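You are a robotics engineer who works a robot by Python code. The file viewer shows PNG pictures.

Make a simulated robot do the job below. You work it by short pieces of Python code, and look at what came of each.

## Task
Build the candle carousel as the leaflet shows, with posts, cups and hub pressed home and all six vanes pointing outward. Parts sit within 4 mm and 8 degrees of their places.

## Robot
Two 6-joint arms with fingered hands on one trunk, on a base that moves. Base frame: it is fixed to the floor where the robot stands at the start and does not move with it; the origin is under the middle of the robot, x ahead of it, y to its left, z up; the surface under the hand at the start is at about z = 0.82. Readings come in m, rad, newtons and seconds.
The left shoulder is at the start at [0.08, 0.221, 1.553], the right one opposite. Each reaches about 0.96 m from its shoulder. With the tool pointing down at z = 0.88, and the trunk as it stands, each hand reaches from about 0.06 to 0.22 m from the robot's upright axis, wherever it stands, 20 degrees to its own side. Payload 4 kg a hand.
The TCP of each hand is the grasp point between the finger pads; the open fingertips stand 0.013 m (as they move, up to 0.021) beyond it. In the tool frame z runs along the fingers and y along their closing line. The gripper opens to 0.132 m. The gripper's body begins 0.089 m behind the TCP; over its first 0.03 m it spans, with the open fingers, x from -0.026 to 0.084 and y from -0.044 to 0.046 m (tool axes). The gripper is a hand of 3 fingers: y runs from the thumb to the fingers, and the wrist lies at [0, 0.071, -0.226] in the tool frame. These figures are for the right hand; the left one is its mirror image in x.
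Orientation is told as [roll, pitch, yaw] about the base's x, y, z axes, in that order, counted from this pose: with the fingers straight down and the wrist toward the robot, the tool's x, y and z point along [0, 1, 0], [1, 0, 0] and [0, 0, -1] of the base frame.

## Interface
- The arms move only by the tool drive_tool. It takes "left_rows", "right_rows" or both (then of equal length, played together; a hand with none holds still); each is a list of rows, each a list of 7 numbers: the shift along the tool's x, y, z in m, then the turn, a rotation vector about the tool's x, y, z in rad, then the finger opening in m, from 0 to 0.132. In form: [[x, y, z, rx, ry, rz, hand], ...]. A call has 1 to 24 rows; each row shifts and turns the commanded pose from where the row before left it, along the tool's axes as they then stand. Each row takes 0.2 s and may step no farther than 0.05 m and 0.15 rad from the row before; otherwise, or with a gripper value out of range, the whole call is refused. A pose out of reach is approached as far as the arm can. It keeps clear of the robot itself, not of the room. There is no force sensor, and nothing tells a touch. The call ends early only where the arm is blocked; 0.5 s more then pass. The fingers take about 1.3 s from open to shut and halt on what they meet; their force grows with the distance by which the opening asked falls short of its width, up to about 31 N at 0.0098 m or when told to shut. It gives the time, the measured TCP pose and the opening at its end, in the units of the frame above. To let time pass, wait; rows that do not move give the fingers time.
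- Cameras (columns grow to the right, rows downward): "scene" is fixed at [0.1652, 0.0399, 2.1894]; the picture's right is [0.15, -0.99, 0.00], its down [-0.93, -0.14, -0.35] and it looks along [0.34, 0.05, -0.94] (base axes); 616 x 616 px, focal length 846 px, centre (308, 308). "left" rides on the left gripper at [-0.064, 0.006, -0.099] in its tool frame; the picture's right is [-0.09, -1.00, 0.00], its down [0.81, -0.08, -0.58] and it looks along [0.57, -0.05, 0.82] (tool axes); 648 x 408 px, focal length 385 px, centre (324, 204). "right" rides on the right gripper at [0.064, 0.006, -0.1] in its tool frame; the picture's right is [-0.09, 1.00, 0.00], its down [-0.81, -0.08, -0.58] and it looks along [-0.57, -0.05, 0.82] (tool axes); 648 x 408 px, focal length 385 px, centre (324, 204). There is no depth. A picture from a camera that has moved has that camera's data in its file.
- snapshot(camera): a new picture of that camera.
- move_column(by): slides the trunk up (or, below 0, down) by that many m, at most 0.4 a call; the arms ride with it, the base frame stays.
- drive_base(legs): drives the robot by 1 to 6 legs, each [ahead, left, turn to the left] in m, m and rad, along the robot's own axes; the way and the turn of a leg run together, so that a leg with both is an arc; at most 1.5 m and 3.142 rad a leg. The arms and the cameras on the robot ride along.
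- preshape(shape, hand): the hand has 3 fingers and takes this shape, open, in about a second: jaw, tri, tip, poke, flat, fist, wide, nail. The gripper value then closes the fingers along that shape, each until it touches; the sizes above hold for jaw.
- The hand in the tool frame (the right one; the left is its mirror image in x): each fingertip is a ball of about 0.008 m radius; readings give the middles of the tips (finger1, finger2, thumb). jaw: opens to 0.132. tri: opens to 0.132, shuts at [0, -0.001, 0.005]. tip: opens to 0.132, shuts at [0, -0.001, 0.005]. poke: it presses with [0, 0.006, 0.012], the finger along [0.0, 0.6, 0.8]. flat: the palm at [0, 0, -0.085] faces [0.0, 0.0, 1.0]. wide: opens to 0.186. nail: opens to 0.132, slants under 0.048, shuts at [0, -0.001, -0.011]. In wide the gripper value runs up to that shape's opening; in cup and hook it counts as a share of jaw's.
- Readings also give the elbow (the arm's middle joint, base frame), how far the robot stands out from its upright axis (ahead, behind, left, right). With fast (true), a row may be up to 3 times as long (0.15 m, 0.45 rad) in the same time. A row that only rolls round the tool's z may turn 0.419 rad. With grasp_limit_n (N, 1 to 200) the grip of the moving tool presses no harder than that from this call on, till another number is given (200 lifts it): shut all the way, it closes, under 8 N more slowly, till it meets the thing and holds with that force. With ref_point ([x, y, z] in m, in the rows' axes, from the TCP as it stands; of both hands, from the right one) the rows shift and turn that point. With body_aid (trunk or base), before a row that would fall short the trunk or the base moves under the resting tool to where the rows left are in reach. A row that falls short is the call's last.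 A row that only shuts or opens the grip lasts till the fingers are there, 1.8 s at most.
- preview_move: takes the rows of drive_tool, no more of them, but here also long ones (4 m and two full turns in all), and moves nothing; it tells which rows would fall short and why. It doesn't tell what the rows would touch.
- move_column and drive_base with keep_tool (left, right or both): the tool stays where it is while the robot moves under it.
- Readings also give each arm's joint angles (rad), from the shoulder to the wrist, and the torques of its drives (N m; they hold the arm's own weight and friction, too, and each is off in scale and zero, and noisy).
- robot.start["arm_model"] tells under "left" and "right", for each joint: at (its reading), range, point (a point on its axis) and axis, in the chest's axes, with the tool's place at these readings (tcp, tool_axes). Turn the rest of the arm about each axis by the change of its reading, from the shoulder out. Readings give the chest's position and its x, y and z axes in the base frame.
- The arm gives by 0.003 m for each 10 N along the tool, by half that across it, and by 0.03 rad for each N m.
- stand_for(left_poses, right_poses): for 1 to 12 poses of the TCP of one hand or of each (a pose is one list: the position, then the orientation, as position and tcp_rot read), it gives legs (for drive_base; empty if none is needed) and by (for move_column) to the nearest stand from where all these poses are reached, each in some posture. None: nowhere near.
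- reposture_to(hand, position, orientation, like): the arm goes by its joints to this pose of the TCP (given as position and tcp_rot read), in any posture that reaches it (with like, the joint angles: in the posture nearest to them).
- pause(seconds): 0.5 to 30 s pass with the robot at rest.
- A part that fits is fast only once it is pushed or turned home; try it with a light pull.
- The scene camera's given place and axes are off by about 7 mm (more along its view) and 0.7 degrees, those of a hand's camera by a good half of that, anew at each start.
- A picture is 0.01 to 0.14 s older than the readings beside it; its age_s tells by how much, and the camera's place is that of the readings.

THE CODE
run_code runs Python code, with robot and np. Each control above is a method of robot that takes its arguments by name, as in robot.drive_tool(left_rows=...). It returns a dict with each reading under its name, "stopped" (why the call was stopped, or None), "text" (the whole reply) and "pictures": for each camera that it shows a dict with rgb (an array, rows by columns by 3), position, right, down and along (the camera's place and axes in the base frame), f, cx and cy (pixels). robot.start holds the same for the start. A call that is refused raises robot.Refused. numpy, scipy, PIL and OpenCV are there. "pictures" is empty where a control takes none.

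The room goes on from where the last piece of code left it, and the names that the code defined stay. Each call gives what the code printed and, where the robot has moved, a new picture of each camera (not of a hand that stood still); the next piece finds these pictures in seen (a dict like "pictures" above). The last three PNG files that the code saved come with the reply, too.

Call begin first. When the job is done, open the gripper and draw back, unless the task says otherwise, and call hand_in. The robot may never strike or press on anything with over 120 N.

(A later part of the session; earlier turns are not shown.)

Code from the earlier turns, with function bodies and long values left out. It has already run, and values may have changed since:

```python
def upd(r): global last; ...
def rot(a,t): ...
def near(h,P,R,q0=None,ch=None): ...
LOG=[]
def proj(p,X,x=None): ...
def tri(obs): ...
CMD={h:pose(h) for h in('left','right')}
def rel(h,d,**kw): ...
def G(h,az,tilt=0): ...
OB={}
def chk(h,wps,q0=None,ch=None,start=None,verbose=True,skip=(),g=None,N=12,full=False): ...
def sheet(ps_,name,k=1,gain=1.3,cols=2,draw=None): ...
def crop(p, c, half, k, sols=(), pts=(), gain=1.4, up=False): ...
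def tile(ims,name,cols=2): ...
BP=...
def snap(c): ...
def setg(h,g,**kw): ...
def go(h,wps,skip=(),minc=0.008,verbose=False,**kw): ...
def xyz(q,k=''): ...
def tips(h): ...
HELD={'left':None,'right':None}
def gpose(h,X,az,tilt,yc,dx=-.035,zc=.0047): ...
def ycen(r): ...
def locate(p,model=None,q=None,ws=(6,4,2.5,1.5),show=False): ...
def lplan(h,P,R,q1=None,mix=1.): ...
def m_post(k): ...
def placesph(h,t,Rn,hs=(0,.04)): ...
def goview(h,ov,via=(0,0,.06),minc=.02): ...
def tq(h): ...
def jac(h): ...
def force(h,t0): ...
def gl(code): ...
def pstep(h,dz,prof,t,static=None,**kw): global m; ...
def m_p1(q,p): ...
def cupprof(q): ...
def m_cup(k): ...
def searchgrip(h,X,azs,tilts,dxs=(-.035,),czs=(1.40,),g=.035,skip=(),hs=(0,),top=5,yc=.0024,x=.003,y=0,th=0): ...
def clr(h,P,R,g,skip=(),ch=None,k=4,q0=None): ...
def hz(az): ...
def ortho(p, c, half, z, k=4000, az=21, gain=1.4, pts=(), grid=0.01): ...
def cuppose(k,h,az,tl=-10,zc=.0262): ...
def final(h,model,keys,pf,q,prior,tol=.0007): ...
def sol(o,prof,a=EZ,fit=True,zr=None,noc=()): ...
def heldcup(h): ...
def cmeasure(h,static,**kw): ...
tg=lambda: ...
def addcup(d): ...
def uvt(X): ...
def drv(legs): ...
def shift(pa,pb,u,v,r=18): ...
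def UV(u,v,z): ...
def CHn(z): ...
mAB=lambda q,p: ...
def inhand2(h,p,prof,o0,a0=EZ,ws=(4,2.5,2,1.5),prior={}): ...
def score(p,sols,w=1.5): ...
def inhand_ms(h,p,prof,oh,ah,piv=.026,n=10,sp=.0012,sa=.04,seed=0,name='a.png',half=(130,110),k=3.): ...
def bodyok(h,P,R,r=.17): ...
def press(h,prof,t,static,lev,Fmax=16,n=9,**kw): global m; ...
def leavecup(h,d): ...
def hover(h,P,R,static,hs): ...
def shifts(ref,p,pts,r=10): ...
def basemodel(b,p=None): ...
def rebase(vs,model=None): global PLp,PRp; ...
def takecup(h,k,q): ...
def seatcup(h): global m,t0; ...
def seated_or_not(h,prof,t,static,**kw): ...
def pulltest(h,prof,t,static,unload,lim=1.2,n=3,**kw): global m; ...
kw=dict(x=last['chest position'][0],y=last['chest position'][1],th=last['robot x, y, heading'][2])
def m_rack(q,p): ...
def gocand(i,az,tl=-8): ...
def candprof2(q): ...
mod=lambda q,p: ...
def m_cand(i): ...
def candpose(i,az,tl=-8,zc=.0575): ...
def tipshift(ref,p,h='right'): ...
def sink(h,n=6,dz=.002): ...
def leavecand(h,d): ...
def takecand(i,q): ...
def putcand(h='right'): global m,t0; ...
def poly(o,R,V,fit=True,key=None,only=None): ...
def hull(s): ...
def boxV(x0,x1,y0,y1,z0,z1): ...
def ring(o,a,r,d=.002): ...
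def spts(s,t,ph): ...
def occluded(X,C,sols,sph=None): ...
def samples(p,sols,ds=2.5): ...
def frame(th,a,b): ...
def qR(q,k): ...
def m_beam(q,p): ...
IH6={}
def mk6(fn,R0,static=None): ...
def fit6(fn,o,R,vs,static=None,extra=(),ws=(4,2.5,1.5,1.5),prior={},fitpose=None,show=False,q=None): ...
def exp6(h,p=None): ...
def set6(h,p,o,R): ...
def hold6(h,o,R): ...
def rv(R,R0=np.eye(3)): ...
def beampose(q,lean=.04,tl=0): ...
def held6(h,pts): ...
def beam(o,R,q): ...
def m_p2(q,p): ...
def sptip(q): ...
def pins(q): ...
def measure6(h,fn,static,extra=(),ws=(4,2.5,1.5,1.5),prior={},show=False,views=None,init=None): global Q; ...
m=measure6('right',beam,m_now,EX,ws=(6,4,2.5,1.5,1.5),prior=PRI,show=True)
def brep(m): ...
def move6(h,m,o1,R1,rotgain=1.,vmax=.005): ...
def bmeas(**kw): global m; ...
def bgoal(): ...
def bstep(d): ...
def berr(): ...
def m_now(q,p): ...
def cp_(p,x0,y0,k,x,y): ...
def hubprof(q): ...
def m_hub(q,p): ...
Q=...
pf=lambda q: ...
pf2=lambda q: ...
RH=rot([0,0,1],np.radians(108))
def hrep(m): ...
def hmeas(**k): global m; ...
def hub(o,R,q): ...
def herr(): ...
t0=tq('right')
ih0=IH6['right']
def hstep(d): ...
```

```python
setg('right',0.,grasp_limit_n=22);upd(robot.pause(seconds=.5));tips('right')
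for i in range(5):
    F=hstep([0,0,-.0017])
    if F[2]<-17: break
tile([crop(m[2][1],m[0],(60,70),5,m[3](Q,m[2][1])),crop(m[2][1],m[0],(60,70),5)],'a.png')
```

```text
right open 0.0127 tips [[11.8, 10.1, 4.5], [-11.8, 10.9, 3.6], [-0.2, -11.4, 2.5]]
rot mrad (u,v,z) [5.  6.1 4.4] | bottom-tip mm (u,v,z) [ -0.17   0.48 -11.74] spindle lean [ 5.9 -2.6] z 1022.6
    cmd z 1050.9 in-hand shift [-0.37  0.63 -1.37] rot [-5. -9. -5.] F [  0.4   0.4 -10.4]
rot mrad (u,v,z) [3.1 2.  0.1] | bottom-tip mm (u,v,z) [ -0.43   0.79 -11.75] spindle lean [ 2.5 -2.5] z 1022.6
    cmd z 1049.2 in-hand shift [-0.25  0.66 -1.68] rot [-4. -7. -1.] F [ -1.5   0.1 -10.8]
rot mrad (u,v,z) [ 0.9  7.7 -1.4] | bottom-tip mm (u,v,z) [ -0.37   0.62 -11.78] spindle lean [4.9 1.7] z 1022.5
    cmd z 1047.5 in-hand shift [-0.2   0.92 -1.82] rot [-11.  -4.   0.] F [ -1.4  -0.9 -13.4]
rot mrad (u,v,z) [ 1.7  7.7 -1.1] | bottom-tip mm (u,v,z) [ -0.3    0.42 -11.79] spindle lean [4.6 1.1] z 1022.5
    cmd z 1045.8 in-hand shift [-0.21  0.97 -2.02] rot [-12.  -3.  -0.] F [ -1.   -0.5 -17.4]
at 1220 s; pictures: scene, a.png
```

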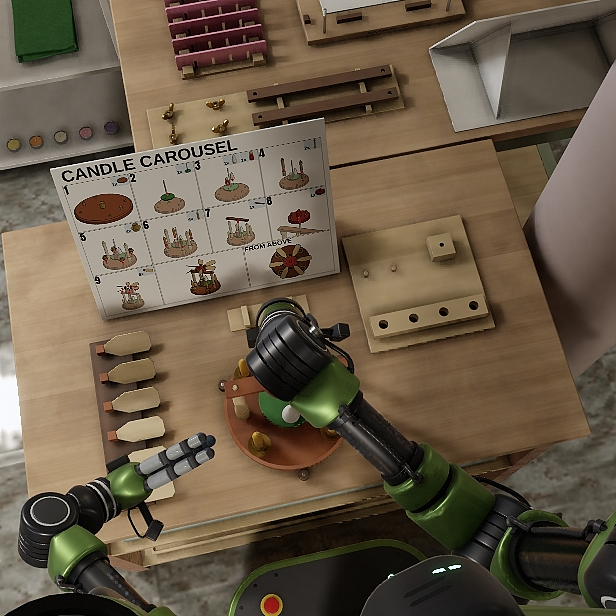

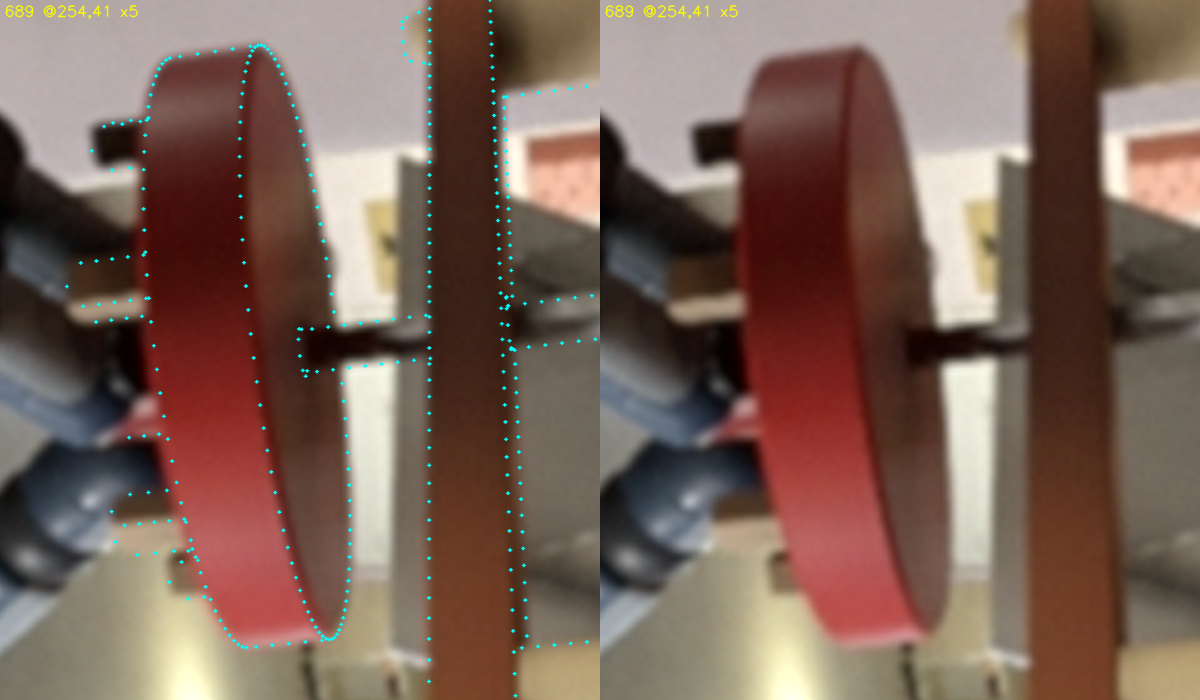

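```python
F=hstep([0,0,-.0015]);upd(robot.pause(seconds=.5))
pa=snap('left')
rel('right',[0,0,.007],step=.002,quiet=True);setg('right',0.,grasp_limit_n=5);F=hstep([0,0,.001])
for i in range(3):
    F=hstep([0,0,.0015])
    pb=m[2][1]
    uv=proj(pb,xyz(Q,'r')+[0,0,.035]);print('rotor px shift',shift(pa,pb,549,110,16),shift(pa,pb,455,127,16),' beam',shift(pa,pb,350,190,16))
tile([crop(p,(430,110),(190,110),1.7) for p in(pa,pb)],'a.png')
```

```text
rot mrad (u,v,z) [-2.7  5.4 -3.2] | bottom-tip mm (u,v,z) [ -0.34   0.58 -11.83] spindle lean [2.5 3.5] z 1022.5
    cmd z 1044.3 in-hand shift [-0.16  1.47 -2.82] rot [-9.  2.  3.] F [ -2.    0.2 -19.1]
rot mrad (u,v,z) [ 3.4  1.4 -2.5] | bottom-tip mm (u,v,z) [ -0.07   0.35 -11.8 ] spindle lean [-2.1 -3.2] z 1022.5
    cmd z 1052.3 in-hand shift [-0.45  1.06 -1.99] rot [-1. -8.  1.] F [-0.2  0.  -3.9]
rot mrad (u,v,z) [ 4.8  0.1 -0.1] | bottom-tip mm (u,v,z) [  0.     0.77 -11.92] spindle lean [-2.5 -6.4] z 1022.4
    cmd z 1053.8 in-hand shift [-0.4   1.13 -1.69] rot [  1. -10.  -1.] F [ 1.   1.7 -2.8]
rotor px shift (0.94, array([-1.09, -1.04], dtype=float32)) (1.0, array([-0.72, -1.59], dtype=float32))  beam (0.96, array([-0.64, -1.36], dtype=float32))
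rot mrad (u,v,z) [ 4.3 -0.5 -0.3] | bottom-tip mm (u,v,z) [  0.04   1.   -11.87] spindle lean [-2.7 -8.5] z 1022.4
    cmd z 1055.3 in-hand shift [-0.41  1.14 -1.45] rot [  2. -11.  -1.] F [-0.9  0.4 -0.6]
rotor px shift (0.94, array([-1.04, -1.25], dtype=float32)) (1.0, array([-0.71, -1.54], dtype=float32))  beam (0.98, array([-0.62, -1.21], dtype=float32))
rot mrad (u,v,z) [ 8.5 -1.4  4.4] | bottom-tip mm (u,v,z) [ -0.31   1.44 -10.82] spindle lean [  1.1 -13.2] z 1023.5
    cmd z 1056.8 in-hand shift [-0.54  1.07 -0.99] rot [  3. -14.  -6.] F [-0.1  1.4  2.2]
rotor px shift (0.97, array([-2.89, -2.12], dtype=float32)) (0.98, array([-1.99, -1.37], dtype=float32))  beam (0.98, array([-0.6 , -1.57], dtype=float32))
at 1225 s; pictures: scene, a.png
```

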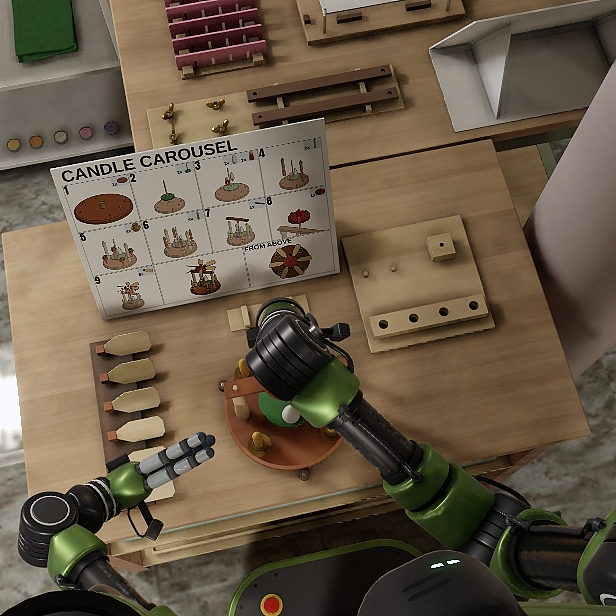

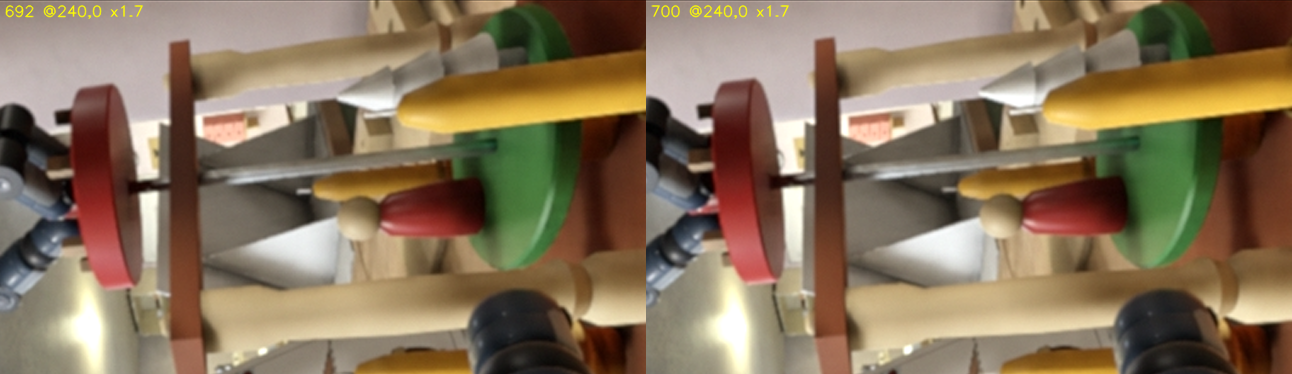

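```python
F=hstep([0,0,.0015]);pb=m[2][1]
print('rotor px shift',shift(pa,pb,549,110,16),shift(pa,pb,455,127,16),' beam',shift(pa,pb,350,190,16),'hub',shift(pa,pb,298,160,14))
for i in range(3):
    F=hstep([0,0,-.0017]);pb=m[2][1]
    print('rotor px shift',shift(pa,pb,549,110,16),shift(pa,pb,455,127,16),' beam',shift(pa,pb,350,190,16),'hub',shift(pa,pb,298,160,14))
```

```text
rot mrad (u,v,z) [ 3.8 -2.4 17.1] | bottom-tip mm (u,v,z) [-0.26  2.   -9.38] spindle lean [ -0.1 -14.5] z 1024.9
    cmd z 1058.3 in-hand shift [-0.51  1.17 -0.82] rot [  4. -10. -20.] F [ 0.8 -0.2  0.8]
rotor px shift None (0.97, array([-4.32, -0.83], dtype=float32))  beam (0.99, array([-0.72, -1.57], dtype=float32)) hub (0.93, array([-4.08, -2.79], dtype=float32))
rot mrad (u,v,z) [ 4.3 -2.4 20.7] | bottom-tip mm (u,v,z) [ -0.69   2.75 -11.  ] spindle lean [  5.1 -19.4] z 1023.3
    cmd z 1056.6 in-hand shift [-0.52  1.12 -0.75] rot [  5.  -9. -22.] F [0.  0.2 0. ]
rotor px shift (0.97, array([-2.72, -3.07], dtype=float32)) (0.97, array([-2.03, -1.38], dtype=float32))  beam (0.99, array([-0.9 , -1.96], dtype=float32)) hub (0.94, array([-2.18, -3.25], dtype=float32))
rot mrad (u,v,z) [ 1.3 -1.8 20.8] | bottom-tip mm (u,v,z) [ -0.38   2.48 -11.85] spindle lean [  0.5 -15.4] z 1022.5
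    cmd z 1054.9 in-hand shift [-0.39  1.21 -1.18] rot [  4.  -6. -22.] F [ 0.2  1.8 -2.1]
rotor px shift (0.98, array([-0.84, -2.1 ], dtype=float32)) (0.99, array([-0.71, -1.18], dtype=float32))  beam (0.98, array([-0.68, -1.71], dtype=float32)) hub (0.98, array([-1.14, -2.8 ], dtype=float32))
rot mrad (u,v,z) [-0.3 -1.7 20.7] | bottom-tip mm (u,v,z) [ -0.13   1.95 -11.8 ] spindle lean [ -1.9 -12.1] z 1022.5
    cmd z 1053.2 in-hand shift [-0.36  1.2  -1.28] rot [  3.  -5. -22.] F [-0.8  0.4 -3.2]
rotor px shift (0.98, array([-0.91, -1.89], dtype=float32)) (1.0, array([-0.8 , -1.05], dtype=float32))  beam (0.98, array([-0.92, -1.79], dtype=float32)) hub (0.92, array([-1.15, -2.47], dtype=float32))
at 1228 s; pictures: scene
```

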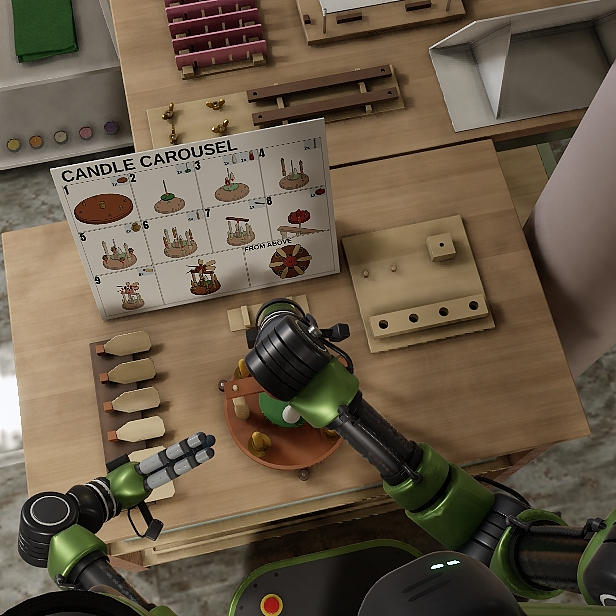

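```python
rel('right',[0,0,.001],step=.002,quiet=True)
setg('right',.018);upd(robot.pause(seconds=.5));tips('right')
rel('right',[0,0,.03],step=.006,quiet=True);HELD['right']=None
setg('right',.08)
HUB=[m[0].copy(),m[1].copy()]
vs=[snap('right'),snap('left')]
for p in vs: locate(p,m_now)
o,R,qq=fit6(hub,HUB[0],HUB[1],vs,m_now,['ra','rb','rth'],prior=dict(ra=.01,rb=.01),show=True)
print(o-sptip(qq),rv(R,RH))
tile([crop(p,(324,204),(324,204),1.5,m_now(qq,p)+hub(o,R,qq)) for p in vs],'a.png',1)
```

```text
right open 0.0173 tips [[12.0, 17.2, 5.1], [-11.9, 17.3, 5.9], [0.3, -17.8, 3.5]]
n [525, 1389] med [0.33, 0.45]
hx=493.90(0.10) hy=123.10(0.11) hz=1022.52(0.08) hrx=2.65(1.51) hry=1.17(1.54) hrz=-0.47(1.67) ra=-4.31(1.68) rb=-12.53(1.36) rth=3468.27(2.86)
[-0.      0.0012 -0.0118] [ 0.003  -0.0005  0.0202]
at 1233 s; pictures: scene, right, a.png
```

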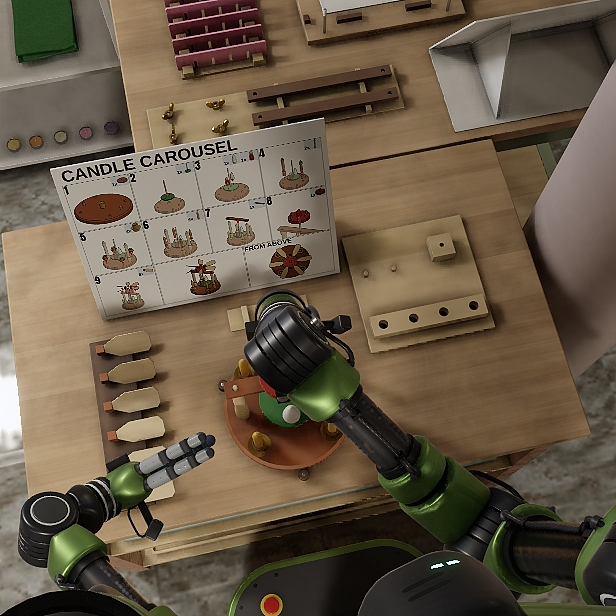

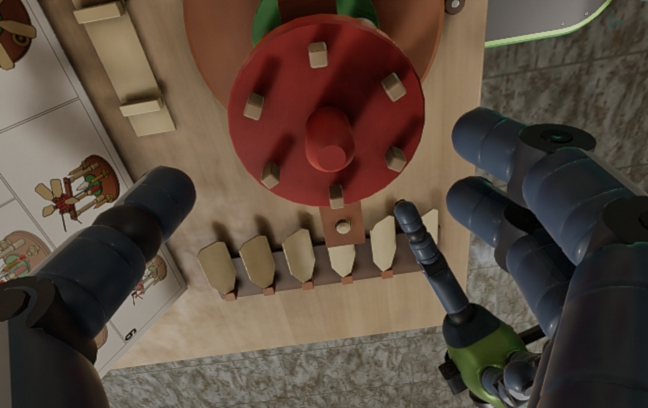

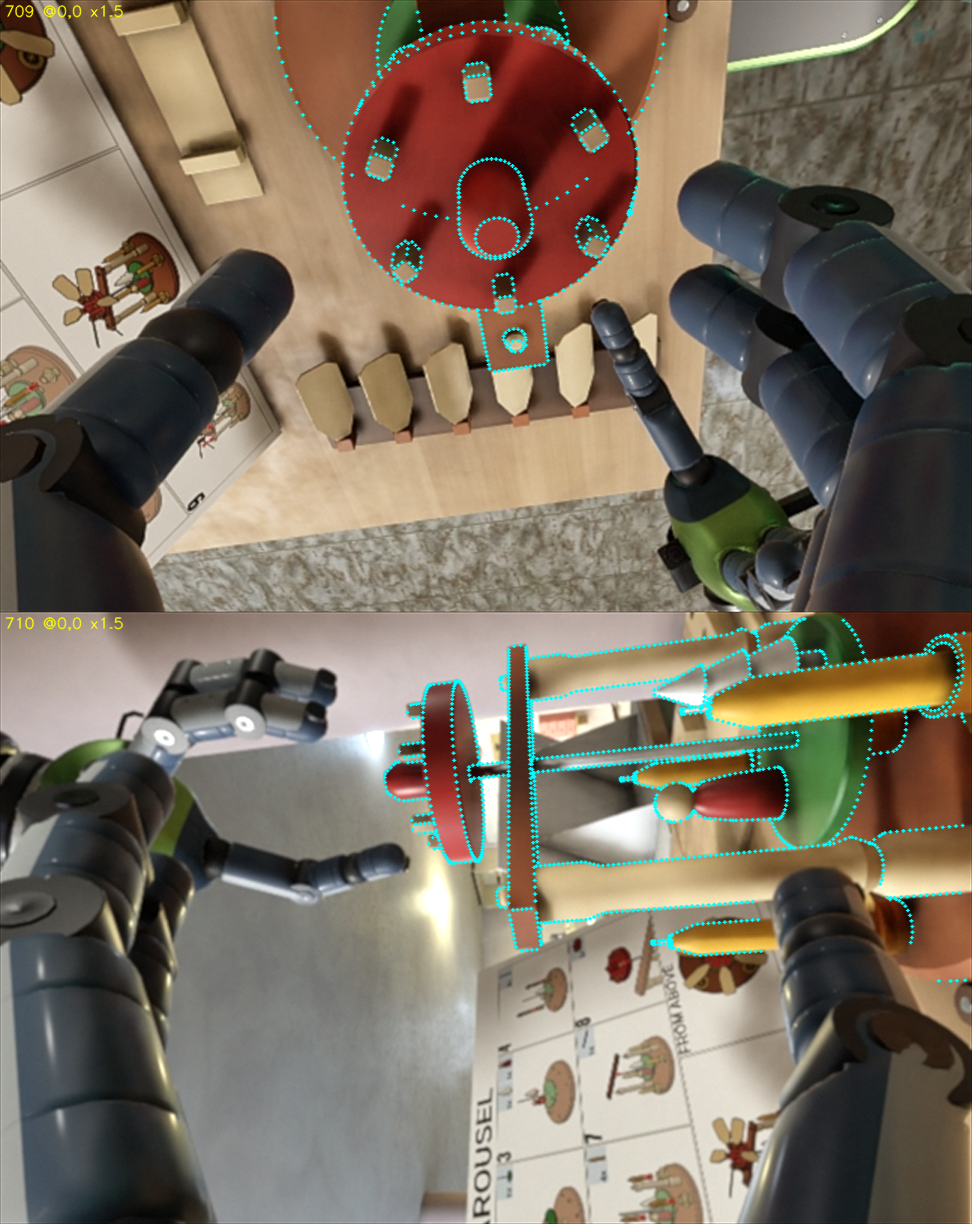

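```python
Q['ra'],Q['rb'],Q['rth']=-.0,-.003,qq['rth'];HUB=[o.copy(),R.copy()]
print('hub th',np.degrees(np.arctan2(R[1,0],R[0,0])),'rth',np.degrees(Q['rth']))
OB['hubtop']=(o[0],o[1],.04,1.022,1.047);OB['knob']=(o[0],o[1],.009,1.03,1.062)
P,R_=CMD['right']
go('right',[(P+[0.005,-.05,.02],R_),(np.array([.52,-.10,1.08]),G('right',-100))],step=.03,rstep=.09)
for i in(0,2,5):
    X=np.array(OB['vane%d'%i][:2]+(.87,));print(i,uvt(X))
    searchgrip('left',X,range(-180,180,10),(0,),czs=(1.54,),g=.04,skip=tuple('vane%d'%k for k in range(6)),hs=(0,.1),top=0,**kw)
    oo=searchgrip('left',X,range(-180,180,10),(0,),czs=(1.54,),g=.04,skip=tuple('vane%d'%k for k in range(6)),hs=(0,.1),top=0,**kw)
    print(sorted([(o[2],round(float(o[6]),2),round(float(o[5][5]),1)) for o in oo if o[5][4]<0]))
X=np.array([BP['x'],BP['y'],1.05])+hz(111)*.05
for cz in(1.5,1.54,1.58):
    oo=searchgrip('left',X,range(-180,180,10),(0,),czs=(cz,),g=.04,skip=('hubtop','knob','spindle'),hs=(0,.03),top=0,**kw)
    print(cz,sorted([(o[2],round(float(o[6]),2),round(float(o[5][5]),1)) for o in oo if o[5][4]<0]))
```

```text
hub th 109.16012778840482 rth 198.71733154998773
right t 1235.3 P [ 0.5212 -0.0975  1.0797] err mm [ 1.2  2.5 -0.3] mrad [ 4.  0. -1.] open 0.08 q [-0.27 -0.28  2.37 -0.48 -1.56 -2.46] cz 1.5407
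0 [0.656 0.182 0.87 ]
[(-180, 0.53, -1.8), (-170, 0.44, -1.6), (-160, 0.34, -1.4), (-150, 0.25, -1.3), (-140, 0.16, -1.1), (-130, 0.07, -1.0), (10, 0.13, 1.1), (20, 0.22, 1.2), (30, 0.31, 1.4), (40, 0.41, 1.6), (50, 0.51, 1.7), (60, 0.6, 1.9), (70, 0.69, 2.0), (80, 0.61, 2.2), (90, 0.42, 2.5), (100, 0.22, 2.7), (130, 0.16, -2.8), (140, 0.36, -2.5), (150, 0.56, -2.3), (160, 0.71, -2.1), (170, 0.63, -1.9)]
2 [0.558 0.181 0.87 ]
[(-180, 0.47, -1.8), (-170, 0.37, -1.6), (-160, 0.27, -1.5), (-150, 0.17, -1.4), (-140, 0.07, -1.2), (20, 0.11, 1.3), (30, 0.21, 1.4), (40, 0.31, 1.6), (50, 0.42, 1.7), (60, 0.52, 1.9), (70, 0.61, 2.0), (80, 0.63, 2.2), (90, 0.44, 2.4), (100, 0.24, 2.7), (130, 0.13, -2.8), (140, 0.34, -2.6), (150, 0.53, -2.3), (160, 0.66, -2.1), (170, 0.57, -2.0)]
5 [0.412 0.181 0.87 ]
[(-180, 0.13, -1.8), (-170, 0.18, -1.6), (-160, 0.24, -1.5), (-150, 0.15, -1.4), (30, 0.13, 1.3), (40, 0.24, 1.5), (50, 0.19, 1.6), (60, 0.14, 1.7), (70, 0.09, 1.9)]
1.5 [(30, 0.13, 2.2), (40, 0.21, 2.4), (50, 0.28, 2.5), (60, 0.31, 2.7), (70, 0.16, 2.8), (110, 0.19, -2.8), (120, 0.32, -2.6), (130, 0.26, -2.5), (140, 0.19, -2.3), (150, 0.11, -2.2)]
1.54 [(20, 0.14, 2.0), (30, 0.23, 2.1), (40, 0.31, 2.3), (50, 0.39, 2.5), (60, 0.35, 2.6), (70, 0.19, 2.8), (110, 0.23, -2.8), (120, 0.39, -2.6), (130, 0.37, -2.4), (140, 0.3, -2.3), (150, 0.21, -2.1), (160, 0.12, -2.0)]
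1.58 [(10, 0.13, 1.8), (20, 0.23, 1.9), (30, 0.33, 2.1), (40, 0.42, 2.2), (50, 0.5, 2.4), (60, 0.4, 2.6), (70, 0.22, 2.8), (100, 0.07, -2.9), (110, 0.26, -2.7), (120, 0.43, -2.5), (130, 0.48, -2.4), (140, 0.4, -2.2), (150, 0.31, -2.1), (160, 0.21, -1.9), (170, 0.11, -1.8)]
at 1235 s; pictures: scene, right
```

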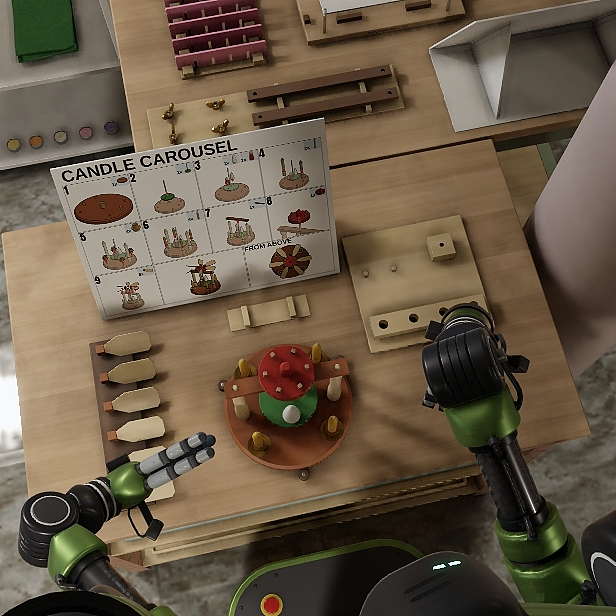

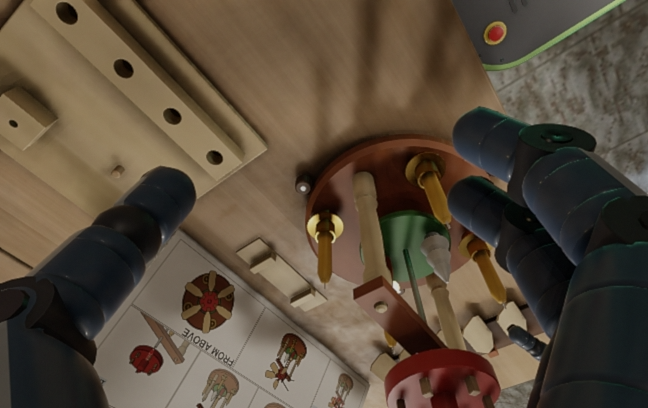

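```python
P,R=gpose('left',UV(.56,.19,.96),140,0,0)
q1=near('left',P,R)[0];print(q1)
P0,R0_=CMD['left']
Pa=P0+np.array([-.03,.04,.02])
print(chk('left',[(Pa,R0_)],full=True))
sv=CMD['left'];
W=lplan('left',P,R,q1,1.)
print(chk('left',W,verbose=False,full=True,N=2),len(W))
```

```text
[ 0.0718 -0.0579  1.8182 -0.2869 -1.1621 -2.6738]
wp [0.3531 0.2653 1.0237] q [ 0.79 -0.23  1.64  0.91 -1.75 -2.18] margin 0.26 min 0.26 jump 0.02 clear (0.055, 'postL')
(0.2610815269402691, (0.055, 'postL'), np.float64(0.017170183129068484))
(0.328133348246181, (0.055, 'beam10'), np.float64(0.04595543585611961)) 14
at 1235 s; pictures: none, as the robot has not moved
```

```python
go('left',W,step=.03,rstep=.09);VV=[snap('left')]
for u,v,z,az in[(.56,.19,.91,140),(.56,.26,.90,140),(.52,.22,.90,180)]:
    P,R=gpose('left',UV(u,v,z),az,0,0)
    go('left',[(P,R)],step=.02,rstep=.08,minc=.02);VV.append(snap('left'))
sheet(VV,'a.png',1)
```

```text
left t 1242.5 P [0.4532 0.3762 0.9622] err mm [-1.6 -2.  -2.5] mrad [ 6. -5. -7.] open 0.1315 q [ 0.07 -0.08  1.84 -0.29 -1.15 -2.68] cz 1.5407
left t 1243.6 P [0.4538 0.3758 0.9104] err mm [-1.  -2.4 -4.3] mrad [ 6. -5. -5.] open 0.1315 q [ 0.07 -0.08  1.69 -0.31 -1.01 -2.63] cz 1.5407
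left t 1244.8 P [0.4283 0.4419 0.9008] err mm [-1.4 -1.6 -3.9] mrad [ 5. -5.  1.] open 0.1315 q [ 0.26 -0.05  1.63 -0.18 -0.93 -2.84] cz 1.5407
left t 1247.1 P [0.4054 0.3916 0.901 ] err mm [-1.2 -0.3 -3.7] mrad [ 8. -5.  1.] open 0.1315 q [ 0.08 -0.09  1.68 -0.62 -1.31 -1.92] cz 1.5407
at 1247 s; pictures: scene, left, a.png
```

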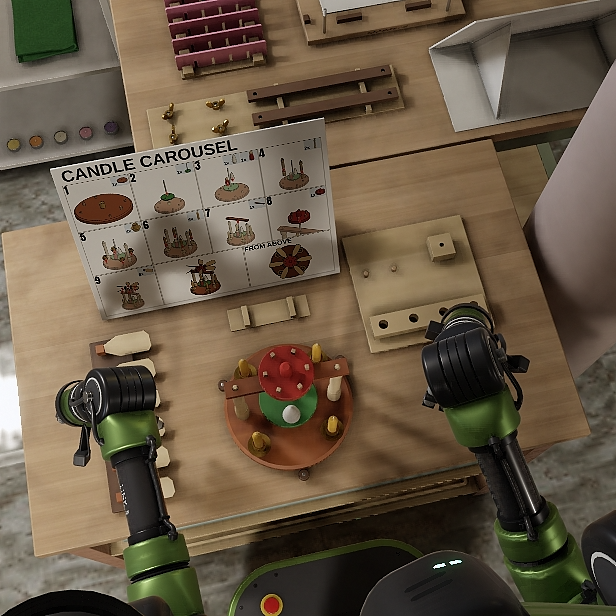

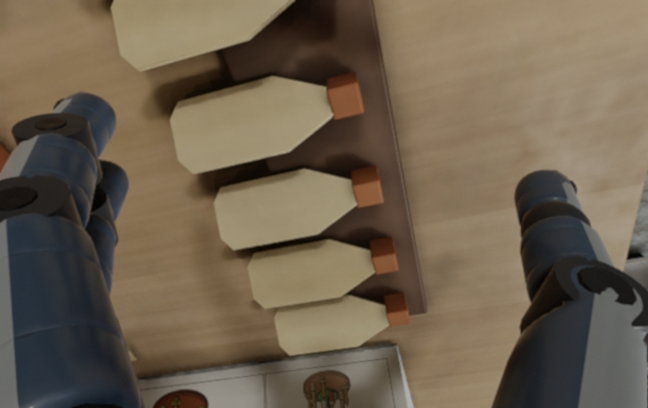

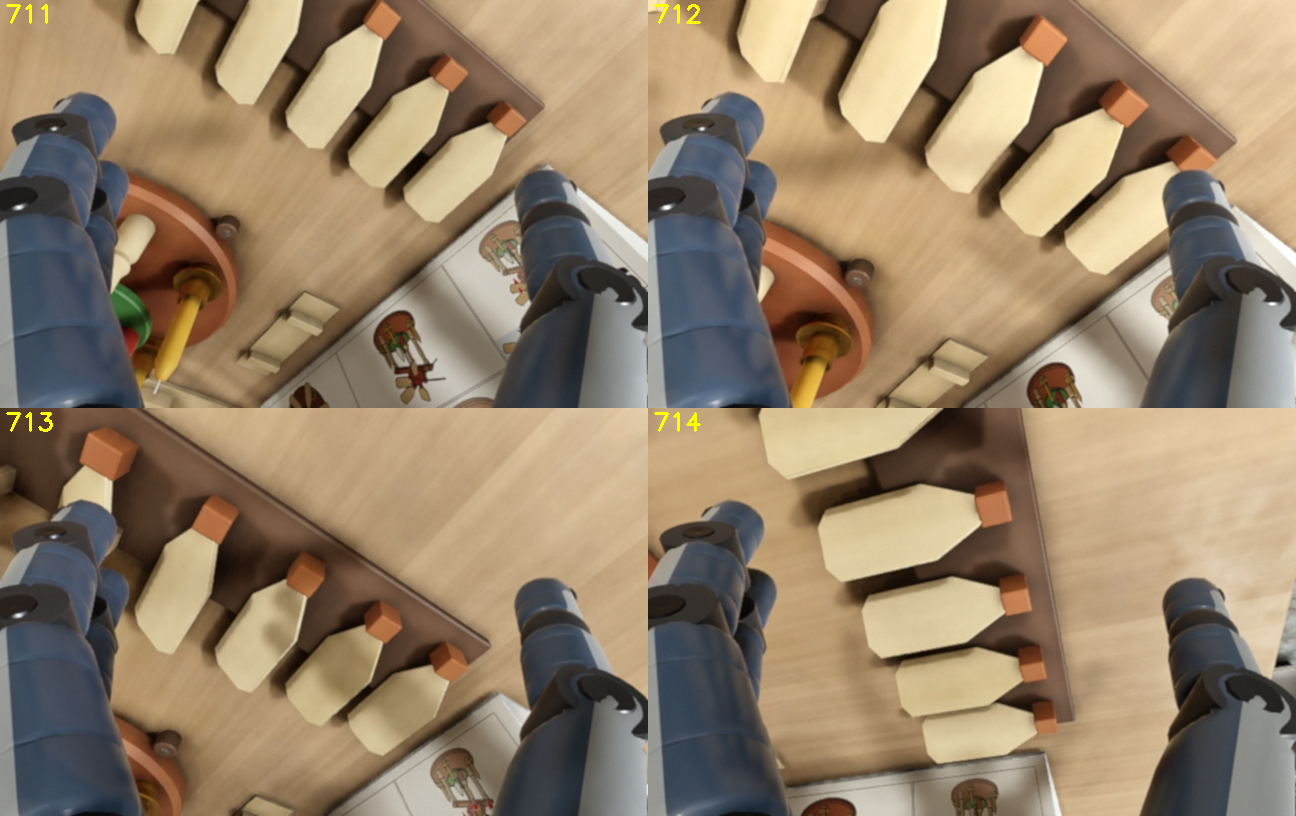

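```python
tile([crop(LOG[712],(345,105),(100,100),4,gain=1.1),crop(LOG[713],(270,212),(100,100),4,gain=1.1),crop(LOG[714],(298,200),(100,100),4,gain=1.1),crop(LOG[711],(340,80),(100,100),4,gain=1.1)],'a.png')
```

```text
at 1247 s; pictures: a.png
```

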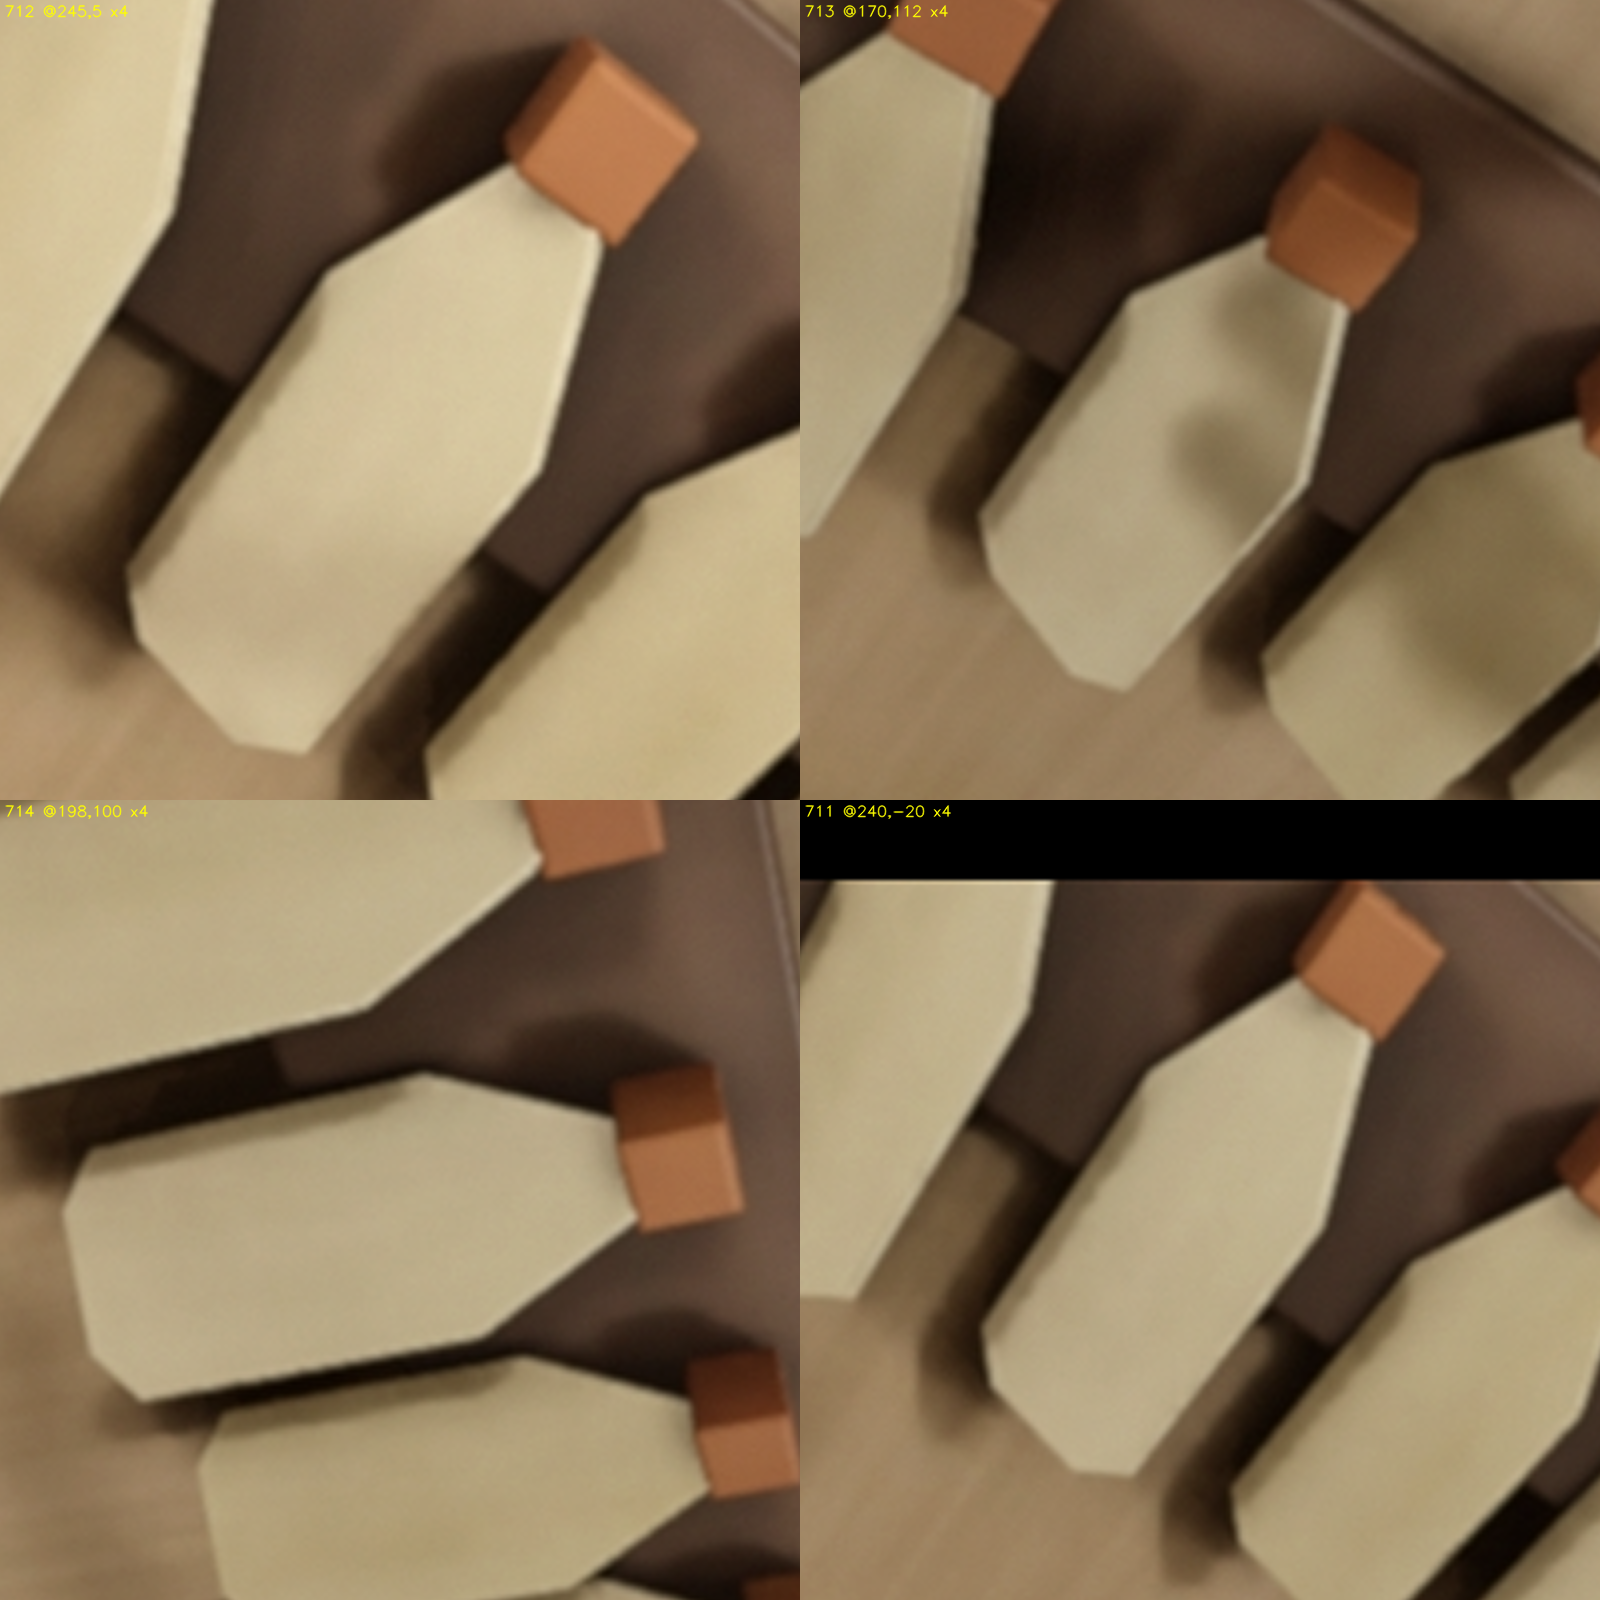

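```python
fr=[(LOG[712],245,5,4),(LOG[713],170,112,4),(LOG[714],198,100,4),(LOG[711],240,-20,4)]
pp={'T1':[(597,58),(527,180),(722,322),(570,87)],'T2':[(697,137),(617,236),(744,410),(645,152)],'T3':[(616,245),(555,313),(642,432),(581,242)],'T4':[(519,172),(467,256),(622,342),(505,180)],
'B1':[(585,37),(537,123),(712,263),None],'B4':[(505,142),None,(612,282),None],
'N1':[(328,272),(330,295),(427,275),(347,274)],'N2':[(128,570),(180,517),(92,350),(182,530)],'N3':[(138,638),(193,573),(63,412),(190,585)],'F3':[(235,742),(272,675),(91,555),(274,669)],'F2':[(303,753),(325,692),(145,601),(332,676)],'F1':[(541,467),(503,482),(482,538),(525,424)],
'N0':[(514,162),(466,236),(614,320),(499,177)],'F0':[(598,236),(545,310),(636,417),(570,237)]}
VP={}
for k,v in pp.items():
    X,r=tri([cp_(*f,*xy) for f,xy in zip(fr,v) if xy]);VP[k]=X;print(k,np.round(uvt(X)*1e3,1),r)
```

```text
T1 [560. 235. 842.] [[1.1, -0.5], [-0.5, -0.3], [-0.8, 0.2], [-0.4, 0.4]]
T2 [574. 235. 843.] [[0.6, -0.7], [-0.3, 0.2], [-1.3, -0.0], [0.5, -0.1]]
T3 [574. 222. 843.] [[0.1, -0.6], [0.1, 0.2], [-1.1, 0.2], [0.5, -0.3]]
T4 [560. 222. 842.] [[0.5, -1.2], [0.1, 0.0], [-1.7, 0.6], [0.2, -0.1]]
B1 [561. 235. 826.] [[0.4, -0.6], [0.1, 0.1], [-0.9, 0.2]]
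B4 [560. 222. 827.] [[0.5, -0.7], [-1.0, 0.3]]
N1 [551. 198. 829.] [[0.0, -0.5], [0.0, 0.6], [-1.5, -0.1], [1.3, -0.8]]
N2 [552. 150. 830.] [[-0.1, -0.3], [-0.1, -0.2], [-0.9, 0.4], [0.8, -0.4]]
N3 [558. 144. 834.] [[0.3, -0.5], [-0.6, 0.4], [-0.7, -0.3], [1.2, -0.0]]
F3 [574. 145. 846.] [[0.3, -0.3], [-0.2, 0.3], [-0.4, -0.2], [0.5, -0.1]]
F2 [581. 151. 850.] [[0.1, -0.4], [0.3, 0.1], [-0.6, 0.3], [-0.0, -0.3]]
F1 [581. 199. 849.] [[0.1, -0.6], [0.4, 0.7], [-0.3, -0.3], [-0.1, 0.1]]
N0 [560. 222. 837.] [[-0.3, -0.7], [0.7, 0.2], [-1.2, 0.6], [0.3, -0.5]]
F0 [572. 222. 842.] [[0.8, -0.1], [-0.5, -0.8], [-1.2, 0.8], [0.2, -0.4]]
at 1247 s; pictures: none, as the robot has not moved
```

```python
rel('left',[0,0,.05],step=.02,quiet=True)
ims=[]
for sh in('tip','tri','nail','jaw'):
    upd(robot.preshape(shape=sh,hand='left'));setg('left',.012,grasp_limit_n=5);upd(robot.pause(seconds=.5));print(sh,end=' ');tips('left');ims.append(snap('left'))
sheet(ims,'a.png')
```

```text
tip left open 0.0107 tips [[-12.2, 14.1, 4.5], [12.2, 13.8, 6.0], [-0.1, -15.0, 3.7]]
tri left open 0.0125 tips [[-11.9, 13.3, 4.6], [11.5, 13.7, 4.8], [0.7, -15.4, 4.2]]
nail left open 0.012 tips [[-12.0, 13.6, -11.1], [12.1, 14.4, -9.8], [-0.2, -15.9, -12.6]]
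jaw left open 0.0106 tips [[-11.9, 14.0, 6.2], [11.8, 14.4, 4.9], [-0.2, -14.8, 5.0]]
at 1265 s; pictures: scene, left, a.png
```

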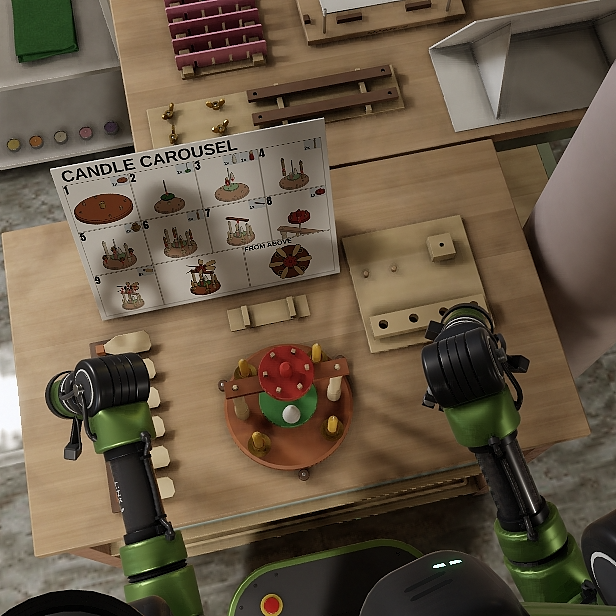

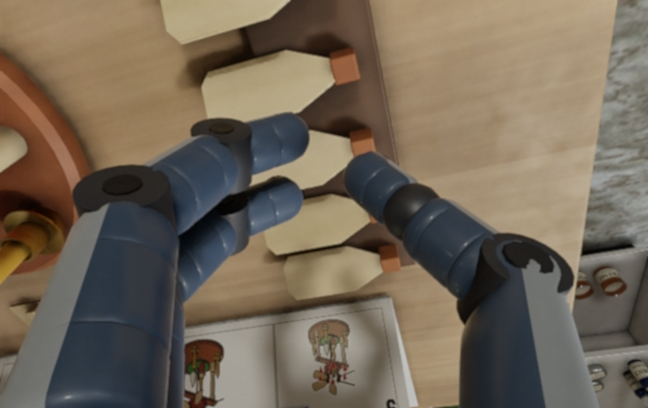

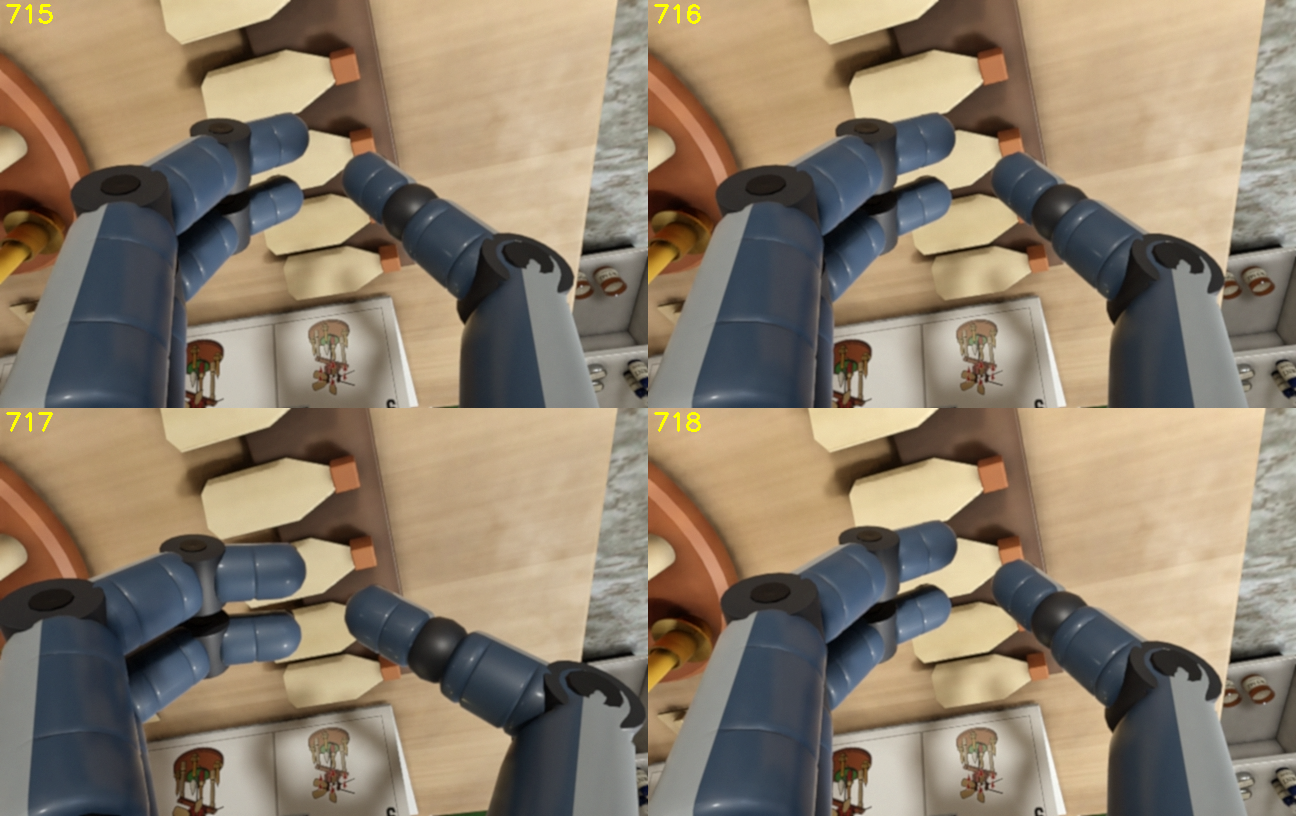

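```python
Q.update(vb=.0068,vH=.016,vzc=.0122,vpi=np.radians(35),vt=.00125,vw0=.007,vw=.018,vx1=.0305,vx2=.078,vx3=.084,vw3=.010)
def bladeV(q):
    pts=[(q['vb'],q['vw0']),(q['vx1'],q['vw']),(q['vx2'],q['vw']),(q['vx3'],q['vw3'])]
    return np.array([[x,s*w,t*q['vt']] for x,w in pts for s in(-1,1) for t in(-1,1)])
def vane(o,R,q):
    b=q['vb']
    return [poly(o,R,boxV(-b,b,-b,b,0,q['vH'])),poly(o+R[:,2]*q['vzc'],R@rot([1,0,0],q['vpi']),bladeV(q),only=lambda a,c:max(a[0],c[0])>.01)]
for i in range(6):
    X=UV(.567+(2-i)*.0487,.2285,.8263);Q.update({'v%dx'%i:X[0],'v%dy'%i:X[1],'v%dz'%i:X[2],'v%dth'%i:np.radians(-69),'v%da'%i:0.,'v%db'%i:0.})
RACK=[0,1,2,3,4,5]
def m_rack(q,p): return sum([vane(xyz(q,'v%d'%i),qR(q,'v%d'%i),q) for i in RACK],[])
sheet_=lambda vs,mod,name='a.png',k=1.3:tile([crop(p,(324,204),(324,204),k,mod(Q,p),gain=1.15) for p in vs],name,2)
sheet_(VV,m_rack)
```

```text
at 1265 s; pictures: a.png
```

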